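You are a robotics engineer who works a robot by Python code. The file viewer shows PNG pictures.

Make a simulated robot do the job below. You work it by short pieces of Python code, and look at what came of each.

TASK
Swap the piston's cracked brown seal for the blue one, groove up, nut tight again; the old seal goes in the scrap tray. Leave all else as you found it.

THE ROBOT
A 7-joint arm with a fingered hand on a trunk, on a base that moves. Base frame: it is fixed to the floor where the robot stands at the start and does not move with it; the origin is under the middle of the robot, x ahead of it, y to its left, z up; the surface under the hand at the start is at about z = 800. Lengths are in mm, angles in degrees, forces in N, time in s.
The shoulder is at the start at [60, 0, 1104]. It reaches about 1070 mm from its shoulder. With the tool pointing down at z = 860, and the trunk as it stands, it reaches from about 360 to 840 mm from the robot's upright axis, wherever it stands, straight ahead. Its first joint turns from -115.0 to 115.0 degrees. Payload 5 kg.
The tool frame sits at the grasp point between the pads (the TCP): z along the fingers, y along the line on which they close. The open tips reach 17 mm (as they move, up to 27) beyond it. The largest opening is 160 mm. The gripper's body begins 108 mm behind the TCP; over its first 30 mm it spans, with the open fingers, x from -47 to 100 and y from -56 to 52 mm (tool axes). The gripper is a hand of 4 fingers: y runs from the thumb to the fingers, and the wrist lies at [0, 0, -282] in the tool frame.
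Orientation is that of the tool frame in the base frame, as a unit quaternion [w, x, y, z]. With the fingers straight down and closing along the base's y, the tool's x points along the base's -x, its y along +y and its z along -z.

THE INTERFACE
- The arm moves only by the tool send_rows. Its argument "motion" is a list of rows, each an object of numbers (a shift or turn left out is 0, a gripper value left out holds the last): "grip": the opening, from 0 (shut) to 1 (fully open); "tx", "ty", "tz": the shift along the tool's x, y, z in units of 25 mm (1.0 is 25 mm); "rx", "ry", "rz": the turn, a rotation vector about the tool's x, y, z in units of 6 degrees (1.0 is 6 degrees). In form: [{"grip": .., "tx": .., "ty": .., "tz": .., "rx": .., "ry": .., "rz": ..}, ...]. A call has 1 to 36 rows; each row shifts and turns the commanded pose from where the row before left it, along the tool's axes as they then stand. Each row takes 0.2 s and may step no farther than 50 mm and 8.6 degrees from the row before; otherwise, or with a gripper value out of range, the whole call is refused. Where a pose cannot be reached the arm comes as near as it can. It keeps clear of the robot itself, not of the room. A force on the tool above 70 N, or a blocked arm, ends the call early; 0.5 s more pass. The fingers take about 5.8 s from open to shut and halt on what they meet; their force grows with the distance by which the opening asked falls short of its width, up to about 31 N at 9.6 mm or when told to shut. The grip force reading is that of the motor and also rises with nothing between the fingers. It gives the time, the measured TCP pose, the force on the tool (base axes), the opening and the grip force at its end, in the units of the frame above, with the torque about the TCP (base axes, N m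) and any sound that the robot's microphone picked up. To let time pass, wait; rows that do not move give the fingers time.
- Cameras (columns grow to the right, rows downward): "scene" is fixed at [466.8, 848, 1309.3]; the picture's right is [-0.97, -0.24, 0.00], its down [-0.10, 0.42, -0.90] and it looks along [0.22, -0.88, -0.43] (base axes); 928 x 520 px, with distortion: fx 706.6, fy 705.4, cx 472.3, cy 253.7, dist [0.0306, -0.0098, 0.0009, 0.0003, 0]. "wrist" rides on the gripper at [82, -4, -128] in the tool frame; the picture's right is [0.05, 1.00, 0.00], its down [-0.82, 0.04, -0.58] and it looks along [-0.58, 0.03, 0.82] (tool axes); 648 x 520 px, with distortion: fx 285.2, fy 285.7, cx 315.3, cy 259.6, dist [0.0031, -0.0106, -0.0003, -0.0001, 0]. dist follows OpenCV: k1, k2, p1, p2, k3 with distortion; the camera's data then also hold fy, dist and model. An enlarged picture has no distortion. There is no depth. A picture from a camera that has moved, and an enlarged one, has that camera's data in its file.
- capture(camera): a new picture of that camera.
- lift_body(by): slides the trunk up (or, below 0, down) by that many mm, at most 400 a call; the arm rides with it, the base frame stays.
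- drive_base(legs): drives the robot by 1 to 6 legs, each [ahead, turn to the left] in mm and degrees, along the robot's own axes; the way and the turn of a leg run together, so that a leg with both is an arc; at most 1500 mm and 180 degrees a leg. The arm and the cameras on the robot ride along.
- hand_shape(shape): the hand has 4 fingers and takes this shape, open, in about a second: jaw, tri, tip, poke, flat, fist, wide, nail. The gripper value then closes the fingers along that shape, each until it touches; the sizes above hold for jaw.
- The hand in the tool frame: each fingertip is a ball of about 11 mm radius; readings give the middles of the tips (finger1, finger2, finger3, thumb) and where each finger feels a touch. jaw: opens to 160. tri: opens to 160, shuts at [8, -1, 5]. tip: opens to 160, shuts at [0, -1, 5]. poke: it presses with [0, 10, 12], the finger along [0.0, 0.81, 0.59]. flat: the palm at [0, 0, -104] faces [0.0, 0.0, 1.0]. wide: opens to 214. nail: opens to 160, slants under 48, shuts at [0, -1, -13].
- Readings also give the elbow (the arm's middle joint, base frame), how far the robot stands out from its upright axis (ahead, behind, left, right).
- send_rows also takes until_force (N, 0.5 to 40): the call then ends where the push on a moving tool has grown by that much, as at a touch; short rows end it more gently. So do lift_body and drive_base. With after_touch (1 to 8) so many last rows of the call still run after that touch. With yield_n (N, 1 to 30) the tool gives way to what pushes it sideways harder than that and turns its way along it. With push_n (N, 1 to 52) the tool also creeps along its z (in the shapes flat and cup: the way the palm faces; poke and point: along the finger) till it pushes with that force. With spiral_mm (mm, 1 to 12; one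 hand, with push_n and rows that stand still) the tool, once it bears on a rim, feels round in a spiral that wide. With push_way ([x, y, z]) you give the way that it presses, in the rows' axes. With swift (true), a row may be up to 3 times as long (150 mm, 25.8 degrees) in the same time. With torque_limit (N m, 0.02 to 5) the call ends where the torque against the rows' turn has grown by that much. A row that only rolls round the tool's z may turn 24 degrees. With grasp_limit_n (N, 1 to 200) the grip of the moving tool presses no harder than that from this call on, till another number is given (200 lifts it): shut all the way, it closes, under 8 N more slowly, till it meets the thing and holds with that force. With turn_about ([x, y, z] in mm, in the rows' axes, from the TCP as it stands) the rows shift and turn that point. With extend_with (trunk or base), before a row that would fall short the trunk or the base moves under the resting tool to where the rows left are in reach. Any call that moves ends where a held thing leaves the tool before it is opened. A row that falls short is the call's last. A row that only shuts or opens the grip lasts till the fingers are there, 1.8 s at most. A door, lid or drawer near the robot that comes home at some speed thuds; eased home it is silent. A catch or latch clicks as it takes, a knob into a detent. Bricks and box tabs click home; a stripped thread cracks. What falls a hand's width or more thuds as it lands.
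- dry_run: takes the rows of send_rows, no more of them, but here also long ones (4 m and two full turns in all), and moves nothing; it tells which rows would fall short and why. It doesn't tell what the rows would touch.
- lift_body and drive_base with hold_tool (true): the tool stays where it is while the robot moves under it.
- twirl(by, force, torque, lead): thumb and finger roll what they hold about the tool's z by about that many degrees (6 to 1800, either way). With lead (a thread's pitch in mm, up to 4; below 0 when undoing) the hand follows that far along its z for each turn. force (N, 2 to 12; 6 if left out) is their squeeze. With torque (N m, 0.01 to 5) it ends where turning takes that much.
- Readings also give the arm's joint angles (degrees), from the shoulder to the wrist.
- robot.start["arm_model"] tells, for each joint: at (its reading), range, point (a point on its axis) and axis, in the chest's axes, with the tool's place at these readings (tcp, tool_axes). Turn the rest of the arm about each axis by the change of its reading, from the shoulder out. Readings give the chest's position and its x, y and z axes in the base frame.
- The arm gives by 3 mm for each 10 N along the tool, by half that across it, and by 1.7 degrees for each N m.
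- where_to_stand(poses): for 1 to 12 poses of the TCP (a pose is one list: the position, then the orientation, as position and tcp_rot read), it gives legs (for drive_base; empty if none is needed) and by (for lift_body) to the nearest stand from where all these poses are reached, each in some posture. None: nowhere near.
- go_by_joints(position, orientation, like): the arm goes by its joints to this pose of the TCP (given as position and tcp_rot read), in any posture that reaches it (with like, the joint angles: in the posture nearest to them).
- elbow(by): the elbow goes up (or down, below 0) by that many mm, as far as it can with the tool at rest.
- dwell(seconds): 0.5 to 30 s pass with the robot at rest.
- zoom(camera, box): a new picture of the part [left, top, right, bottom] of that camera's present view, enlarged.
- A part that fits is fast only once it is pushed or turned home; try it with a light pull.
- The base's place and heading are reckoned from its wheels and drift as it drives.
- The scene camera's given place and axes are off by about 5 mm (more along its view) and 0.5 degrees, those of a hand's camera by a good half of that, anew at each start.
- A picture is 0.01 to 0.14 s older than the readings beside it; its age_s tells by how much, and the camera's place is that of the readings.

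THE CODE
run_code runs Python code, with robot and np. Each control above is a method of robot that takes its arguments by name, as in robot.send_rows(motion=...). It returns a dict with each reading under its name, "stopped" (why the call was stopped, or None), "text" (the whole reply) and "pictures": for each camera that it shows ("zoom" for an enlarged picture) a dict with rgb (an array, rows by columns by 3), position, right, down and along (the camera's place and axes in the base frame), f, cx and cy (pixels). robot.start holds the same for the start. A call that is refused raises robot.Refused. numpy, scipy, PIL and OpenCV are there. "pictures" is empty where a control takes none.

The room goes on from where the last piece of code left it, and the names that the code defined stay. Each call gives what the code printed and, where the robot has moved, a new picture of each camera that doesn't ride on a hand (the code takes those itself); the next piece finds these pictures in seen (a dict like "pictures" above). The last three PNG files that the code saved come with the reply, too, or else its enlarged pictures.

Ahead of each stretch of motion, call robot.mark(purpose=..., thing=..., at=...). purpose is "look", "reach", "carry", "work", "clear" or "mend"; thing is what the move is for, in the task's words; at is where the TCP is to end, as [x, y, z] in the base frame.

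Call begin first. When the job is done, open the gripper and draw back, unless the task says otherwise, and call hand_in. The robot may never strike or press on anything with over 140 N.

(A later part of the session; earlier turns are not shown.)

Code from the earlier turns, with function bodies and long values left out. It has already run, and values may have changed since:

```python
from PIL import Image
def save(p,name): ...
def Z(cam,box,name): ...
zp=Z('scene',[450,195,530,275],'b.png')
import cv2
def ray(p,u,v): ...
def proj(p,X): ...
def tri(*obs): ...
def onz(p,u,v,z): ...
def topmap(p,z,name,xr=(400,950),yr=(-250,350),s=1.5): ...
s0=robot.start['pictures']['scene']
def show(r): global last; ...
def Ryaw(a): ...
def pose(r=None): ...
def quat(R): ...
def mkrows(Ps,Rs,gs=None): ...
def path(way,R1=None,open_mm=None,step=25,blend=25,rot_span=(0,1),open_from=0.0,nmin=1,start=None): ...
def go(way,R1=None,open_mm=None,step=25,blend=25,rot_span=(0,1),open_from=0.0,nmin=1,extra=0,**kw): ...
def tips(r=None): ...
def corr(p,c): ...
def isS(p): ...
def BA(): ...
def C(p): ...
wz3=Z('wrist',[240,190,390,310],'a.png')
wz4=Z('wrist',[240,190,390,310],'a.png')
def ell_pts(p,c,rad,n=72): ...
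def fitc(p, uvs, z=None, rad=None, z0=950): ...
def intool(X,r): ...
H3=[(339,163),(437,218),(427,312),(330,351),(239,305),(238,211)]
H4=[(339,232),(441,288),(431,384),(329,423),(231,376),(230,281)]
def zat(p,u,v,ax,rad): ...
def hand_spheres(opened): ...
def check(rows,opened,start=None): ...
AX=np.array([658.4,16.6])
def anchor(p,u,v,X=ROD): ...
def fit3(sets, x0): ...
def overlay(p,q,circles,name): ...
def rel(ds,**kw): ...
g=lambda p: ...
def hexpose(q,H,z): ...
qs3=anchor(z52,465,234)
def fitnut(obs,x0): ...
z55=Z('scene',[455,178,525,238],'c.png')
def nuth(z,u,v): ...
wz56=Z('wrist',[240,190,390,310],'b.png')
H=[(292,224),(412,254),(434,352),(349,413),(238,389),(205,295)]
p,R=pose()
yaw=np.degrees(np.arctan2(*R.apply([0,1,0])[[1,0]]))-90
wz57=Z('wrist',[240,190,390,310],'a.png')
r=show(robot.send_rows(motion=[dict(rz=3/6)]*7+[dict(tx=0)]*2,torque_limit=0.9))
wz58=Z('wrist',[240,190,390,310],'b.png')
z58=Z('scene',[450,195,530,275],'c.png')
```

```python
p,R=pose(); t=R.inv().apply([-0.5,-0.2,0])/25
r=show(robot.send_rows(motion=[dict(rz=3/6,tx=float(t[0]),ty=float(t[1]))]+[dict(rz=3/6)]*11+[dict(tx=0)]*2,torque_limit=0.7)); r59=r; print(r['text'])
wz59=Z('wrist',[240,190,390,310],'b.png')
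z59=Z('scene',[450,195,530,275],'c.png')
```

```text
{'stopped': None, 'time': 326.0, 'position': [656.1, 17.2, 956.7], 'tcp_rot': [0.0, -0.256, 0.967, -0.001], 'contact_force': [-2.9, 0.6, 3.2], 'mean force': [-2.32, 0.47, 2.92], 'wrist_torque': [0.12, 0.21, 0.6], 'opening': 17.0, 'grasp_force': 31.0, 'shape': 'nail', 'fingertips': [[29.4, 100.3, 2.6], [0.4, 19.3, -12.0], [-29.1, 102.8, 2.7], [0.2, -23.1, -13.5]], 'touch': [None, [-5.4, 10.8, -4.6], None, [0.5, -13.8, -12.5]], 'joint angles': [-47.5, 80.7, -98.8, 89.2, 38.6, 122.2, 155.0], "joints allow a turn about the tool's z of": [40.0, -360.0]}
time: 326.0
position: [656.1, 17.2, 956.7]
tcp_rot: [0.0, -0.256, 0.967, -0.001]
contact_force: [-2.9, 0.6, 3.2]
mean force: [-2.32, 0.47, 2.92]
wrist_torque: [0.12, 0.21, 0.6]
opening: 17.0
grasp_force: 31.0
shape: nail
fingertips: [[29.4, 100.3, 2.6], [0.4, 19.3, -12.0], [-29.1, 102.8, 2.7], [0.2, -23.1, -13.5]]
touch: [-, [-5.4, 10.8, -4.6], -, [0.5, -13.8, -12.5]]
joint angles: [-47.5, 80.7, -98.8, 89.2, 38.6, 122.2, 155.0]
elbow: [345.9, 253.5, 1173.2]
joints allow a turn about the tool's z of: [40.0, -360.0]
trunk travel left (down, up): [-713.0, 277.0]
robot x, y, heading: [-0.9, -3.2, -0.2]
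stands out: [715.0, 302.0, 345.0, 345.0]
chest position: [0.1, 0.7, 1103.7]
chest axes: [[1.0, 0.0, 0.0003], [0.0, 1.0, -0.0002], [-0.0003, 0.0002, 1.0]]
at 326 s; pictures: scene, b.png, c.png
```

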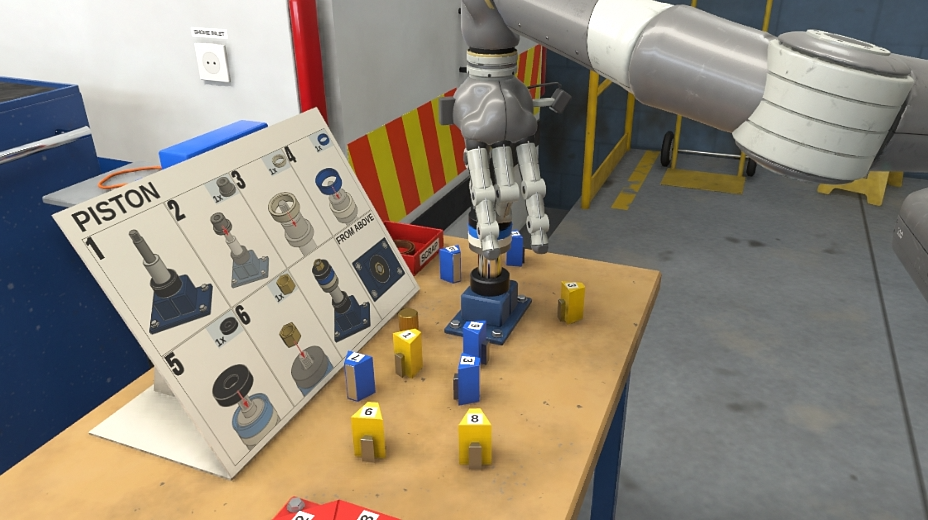

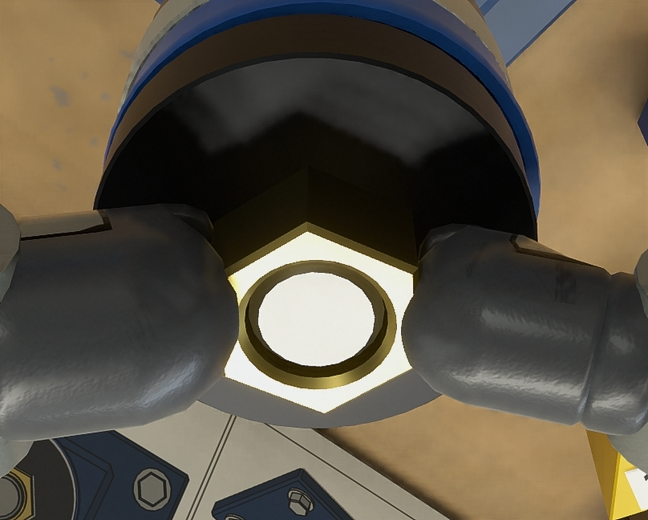

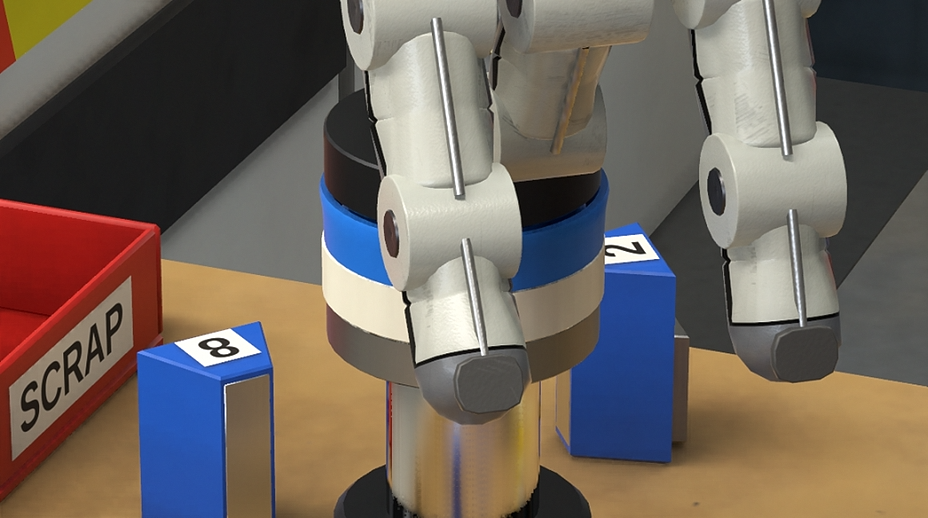

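```python
def nutang(q,a,b):
    d=onz(C(q),*b,969.8)-onz(C(q),*a,969.8); return round(np.degrees(np.arctan2(d[1],d[0])),1)
print(nutang(wz57,(319,213),(308,408)),nutang(wz58,(321,214),(314,409)),nutang(wz59,(307,222),(324,414)))
r=show(robot.send_rows(motion=[dict(rz=2/6)]*6+[dict(tx=0)]*2,torque_limit=0.35)); r60=r; print(r['text'])
wz60=Z('wrist',[240,190,390,310],'b.png')
```

```text
86.0 66.2 36.7
{'stopped': None, 'time': 328.1, 'position': [654.4, 17.2, 956.0], 'tcp_rot': [0.001, -0.156, 0.988, -0.001], 'contact_force': [-6.1, 0.6, 3.0], 'mean force': [-5.48, 0.83, 2.9], 'wrist_torque': [0.21, 0.25, 0.72], 'opening': 17.4, 'grasp_force': 31.0, 'shape': 'nail', 'fingertips': [[29.4, 100.3, 2.6], [0.0, 18.4, -11.0], [-29.1, 102.8, 2.7], [0.2, -23.1, -13.5]], 'touch': [None, [-4.7, 12.0, -4.7], None, [1.4, -14.0, -13.8]], 'joint angles': [-46.8, 84.4, -102.3, 89.3, 38.8, 127.8, 162.8], "joints allow a turn about the tool's z of": [30.0, -360.0]}
time: 328.1
position: [654.4, 17.2, 956.0]
tcp_rot: [0.001, -0.156, 0.988, -0.001]
contact_force: [-6.1, 0.6, 3.0]
mean force: [-5.48, 0.83, 2.9]
wrist_torque: [0.21, 0.25, 0.72]
opening: 17.4
grasp_force: 31.0
shape: nail
fingertips: [[29.4, 100.3, 2.6], [0.0, 18.4, -11.0], [-29.1, 102.8, 2.7], [0.2, -23.1, -13.5]]
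touch: [-, [-4.7, 12.0, -4.7], -, [1.4, -14.0, -13.8]]
joint angles: [-46.8, 84.4, -102.3, 89.3, 38.8, 127.8, 162.8]
elbow: [353.5, 253.7, 1151.3]
joints allow a turn about the tool's z of: [30.0, -360.0]
trunk travel left (down, up): [-713.0, 277.0]
robot x, y, heading: [-0.9, -3.2, -0.2]
stands out: [715.0, 302.0, 345.0, 345.0]
chest position: [-0.7, 1.6, 1103.7]
chest axes: [[1.0, 0.0001, 0.0006], [-0.0001, 1.0, -0.0002], [-0.0006, 0.0002, 1.0]]
at 328 s; pictures: scene, b.png
```

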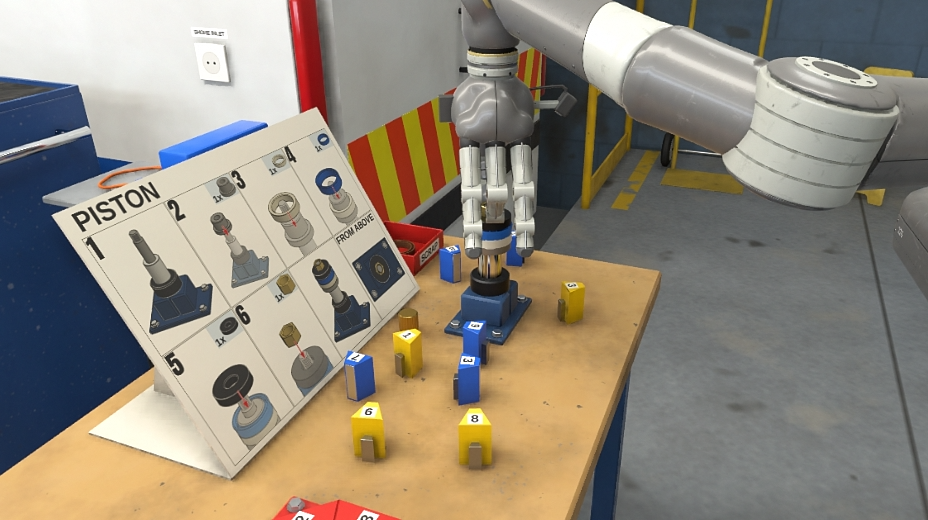

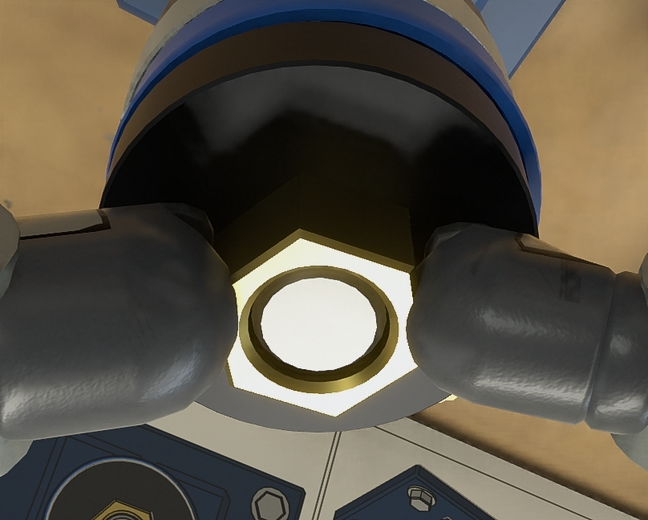

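```python
print(nutang(wz60,(300,228),(335,417)))
def crop(p,box,s=6): return cv2.resize(p['rgb'][box[1]:box[3],box[0]:box[2]],None,fx=s,fy=s,interpolation=cv2.INTER_CUBIC)
Image.fromarray(np.hstack([crop(zp,(400,25,500,105),5),crop(z58,(400,25,500,105),5)])).save('a.png')
for q in (zp,z58):
    print(q['rgb'][34:88,459:471].astype(float).mean(1).mean(1).round().astype(int))
from scipy.ndimage import map_coordinates
def edge_ellipse(p,c,a,b,w=4,sign=1,ch=0):
    G=cv2.GaussianBlur(p['rgb'][...,ch].astype(np.float32),(0,0),0.8); pts=[]
    for t in np.linspace(0,2*np.pi,120,endpoint=False):
        s=np.linspace(-w,w,81); u=c[0]+(a+s)*np.cos(t); v=c[1]+(b+s)*np.sin(t)
        g=sign*np.gradient(map_coordinates(G,[v,u],order=3)); k=g.argmax(); pts.append((u[k],v[k]))
    return pts
for nm,q,rc,ra,rb,nc,na,nb in(('start',wz4,(333,327),58,47,(333,334),80,64),('start3',wz3,(334,257),55,46,(334,264),76,63),('86',wz56,(322,318),59,47,(322,325),81,65),('36',wz59,(317,319),58,47,(317,324),80,64),('30',wz60,(319,324),58,47,(319,330),80,64)):
    rod=fitc(C(q),edge_ellipse(q,rc,ra,rb,sign=-1),z=969.2); nut=fitc(C(q),edge_ellipse(q,nc,na,nb,sign=1),z=969.2)
    o=C(q)['position']; dr=np.linalg.norm(rod[0][:2]-o[:2]); dn=np.linalg.norm(nut[0][:2]-o[:2])
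    print(nm,rod[1:],nut[1:],'nut top over rod top',round((o[2]-969.2)*(1-dr/dn),3))
```

```text
29.3
[113 113 109 101 101  88 123 249 246 245 245 245 244 187  77  81  88  83
  91 108 110 109 109 109 109 108 108 109 109 109 108 109 108 108 108 109
 109 108 108 108 107 105 100  98  83 152 230 227 227 231 163  51  71  71]
[111 111 111 107  94  90  81 111 169 161 153 147 140 141 101  67  73  74
  79  86  88  88  90  90  91  91  91  91  90  90  91  92  93  93  93  92
  92  93  94  94  96  94  95  98  94  91 188 252 254 254 253 171  74 101]
start (np.float64(6.79), np.float64(0.03)) (np.float64(9.47), np.float64(0.02)) nut top over rod top 1.584
start3 (np.float64(6.78), np.float64(0.03)) (np.float64(9.45), np.float64(0.02)) nut top over rod top 1.576
86 (np.float64(6.73), np.float64(0.03)) (np.float64(9.39), np.float64(0.02)) nut top over rod top 1.436
36 (np.float64(6.75), np.float64(0.03)) (np.float64(9.35), np.float64(0.15)) nut top over rod top 1.251
30 (np.float64(6.74), np.float64(0.03)) (np.float64(9.37), np.float64(0.02)) nut top over rod top 1.233
at 328 s; pictures: a.png
```

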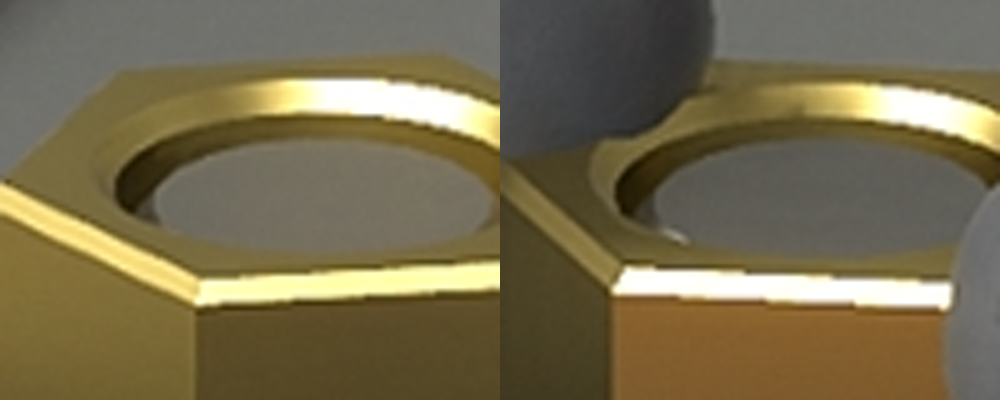

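```python
robot.mark(purpose='clear',thing='nut',at=[615,20,1110])
r=rel([(0,0,0,38),(0,0,5),(0,0,12),(0,0,18),(-2,0,22),(-6,0,24,80),(-9,1,24),(-10,1,22),(-8,1,17),(-4,0,10)]); r61=r
zE=Z('scene',[450,195,530,275],'a.png')
wE=robot.capture(camera='wrist')['pictures']['wrist']; save(wE,'b.png')
sE=robot.capture(camera='scene')['pictures']['scene']
D=np.abs(cv2.GaussianBlur(sE['rgb'],(0,0),1).astype(int)-cv2.GaussianBlur(s0['rgb'],(0,0),1).astype(int)).max(2)
Image.fromarray(np.clip(D*4,0,255).astype(np.uint8)).save('c.png')
```

```text
{'stopped': None, 'time': 332.0, 'position': [618.4, 20.3, 1108.3], 'tcp_rot': [0.002, -0.147, 0.989, -0.006], 'contact_force': [0.6, -0.5, -0.4], 'wrist_torque': [0.02, 0.01, -0.05], 'opening': 79.6, 'grasp_force': 0.0, 'shape': 'nail', 'fingertips': [[30.1, 124.4, -15.1], [0.2, 50.3, 6.7], [-30.0, 124.6, -14.4], [0.6, -53.1, 3.6]], 'joint angles': [-50.2, 67.1, -105.9, 85.7, 17.5, 133.8, 161.4], "joints allow a turn about the tool's z of": [40.0, -360.0]}
at 332 s; pictures: scene, a.png, b.png, c.png
```

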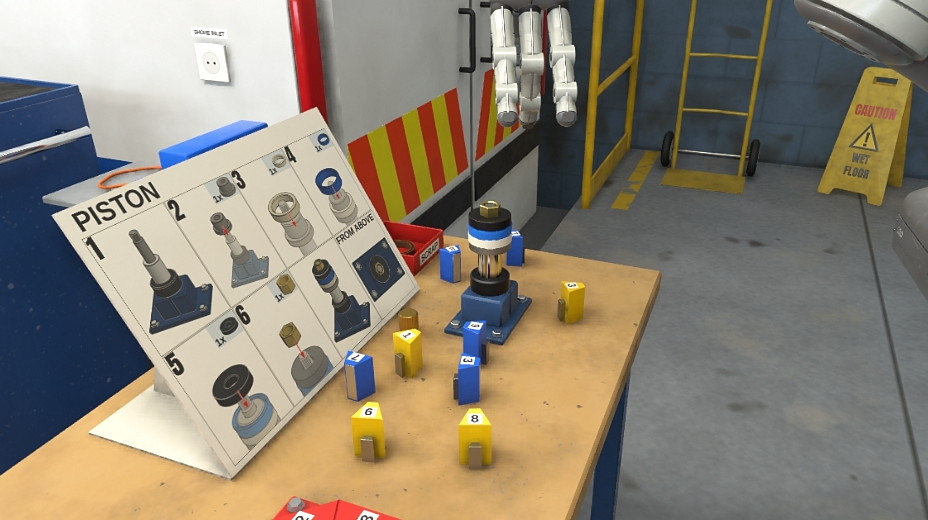

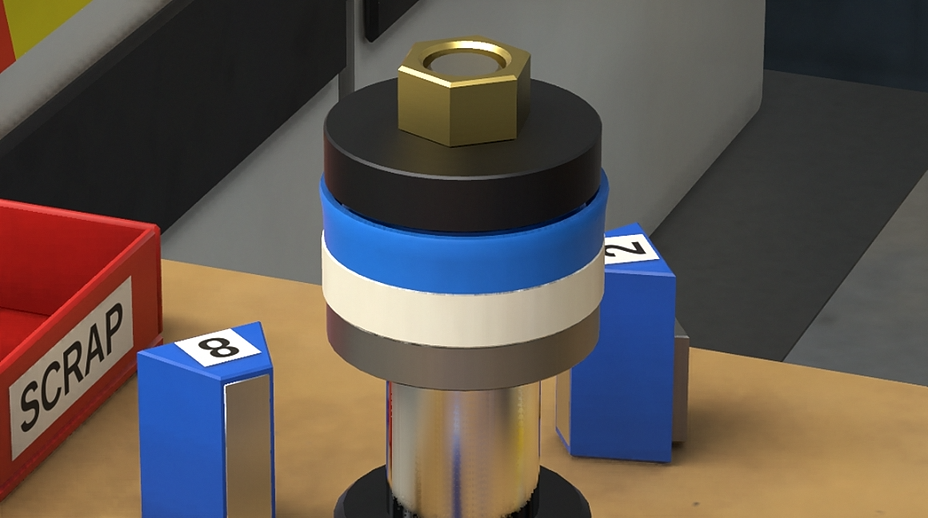

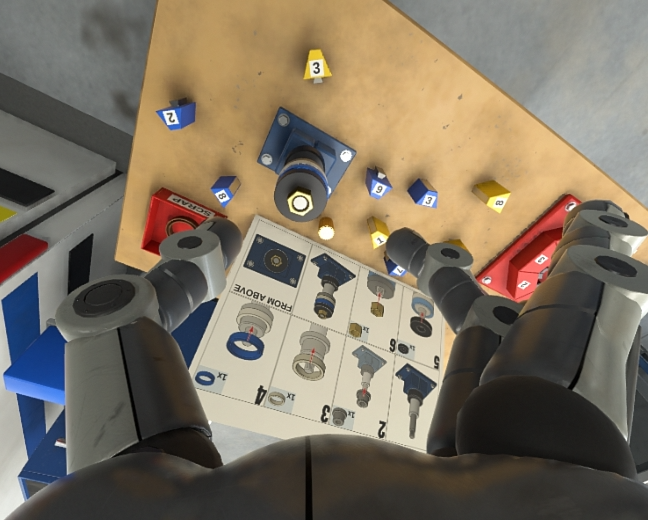

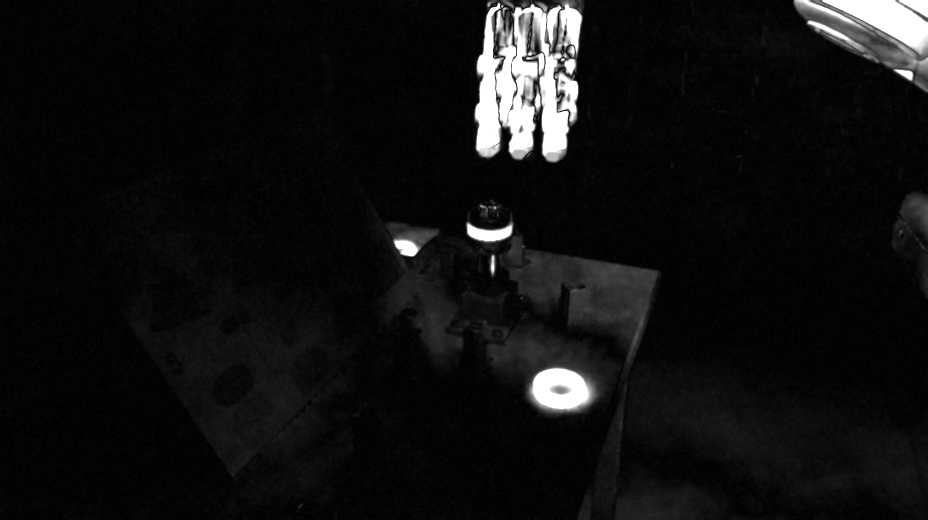

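Request:
hand_in()

```text
Handed in.
```

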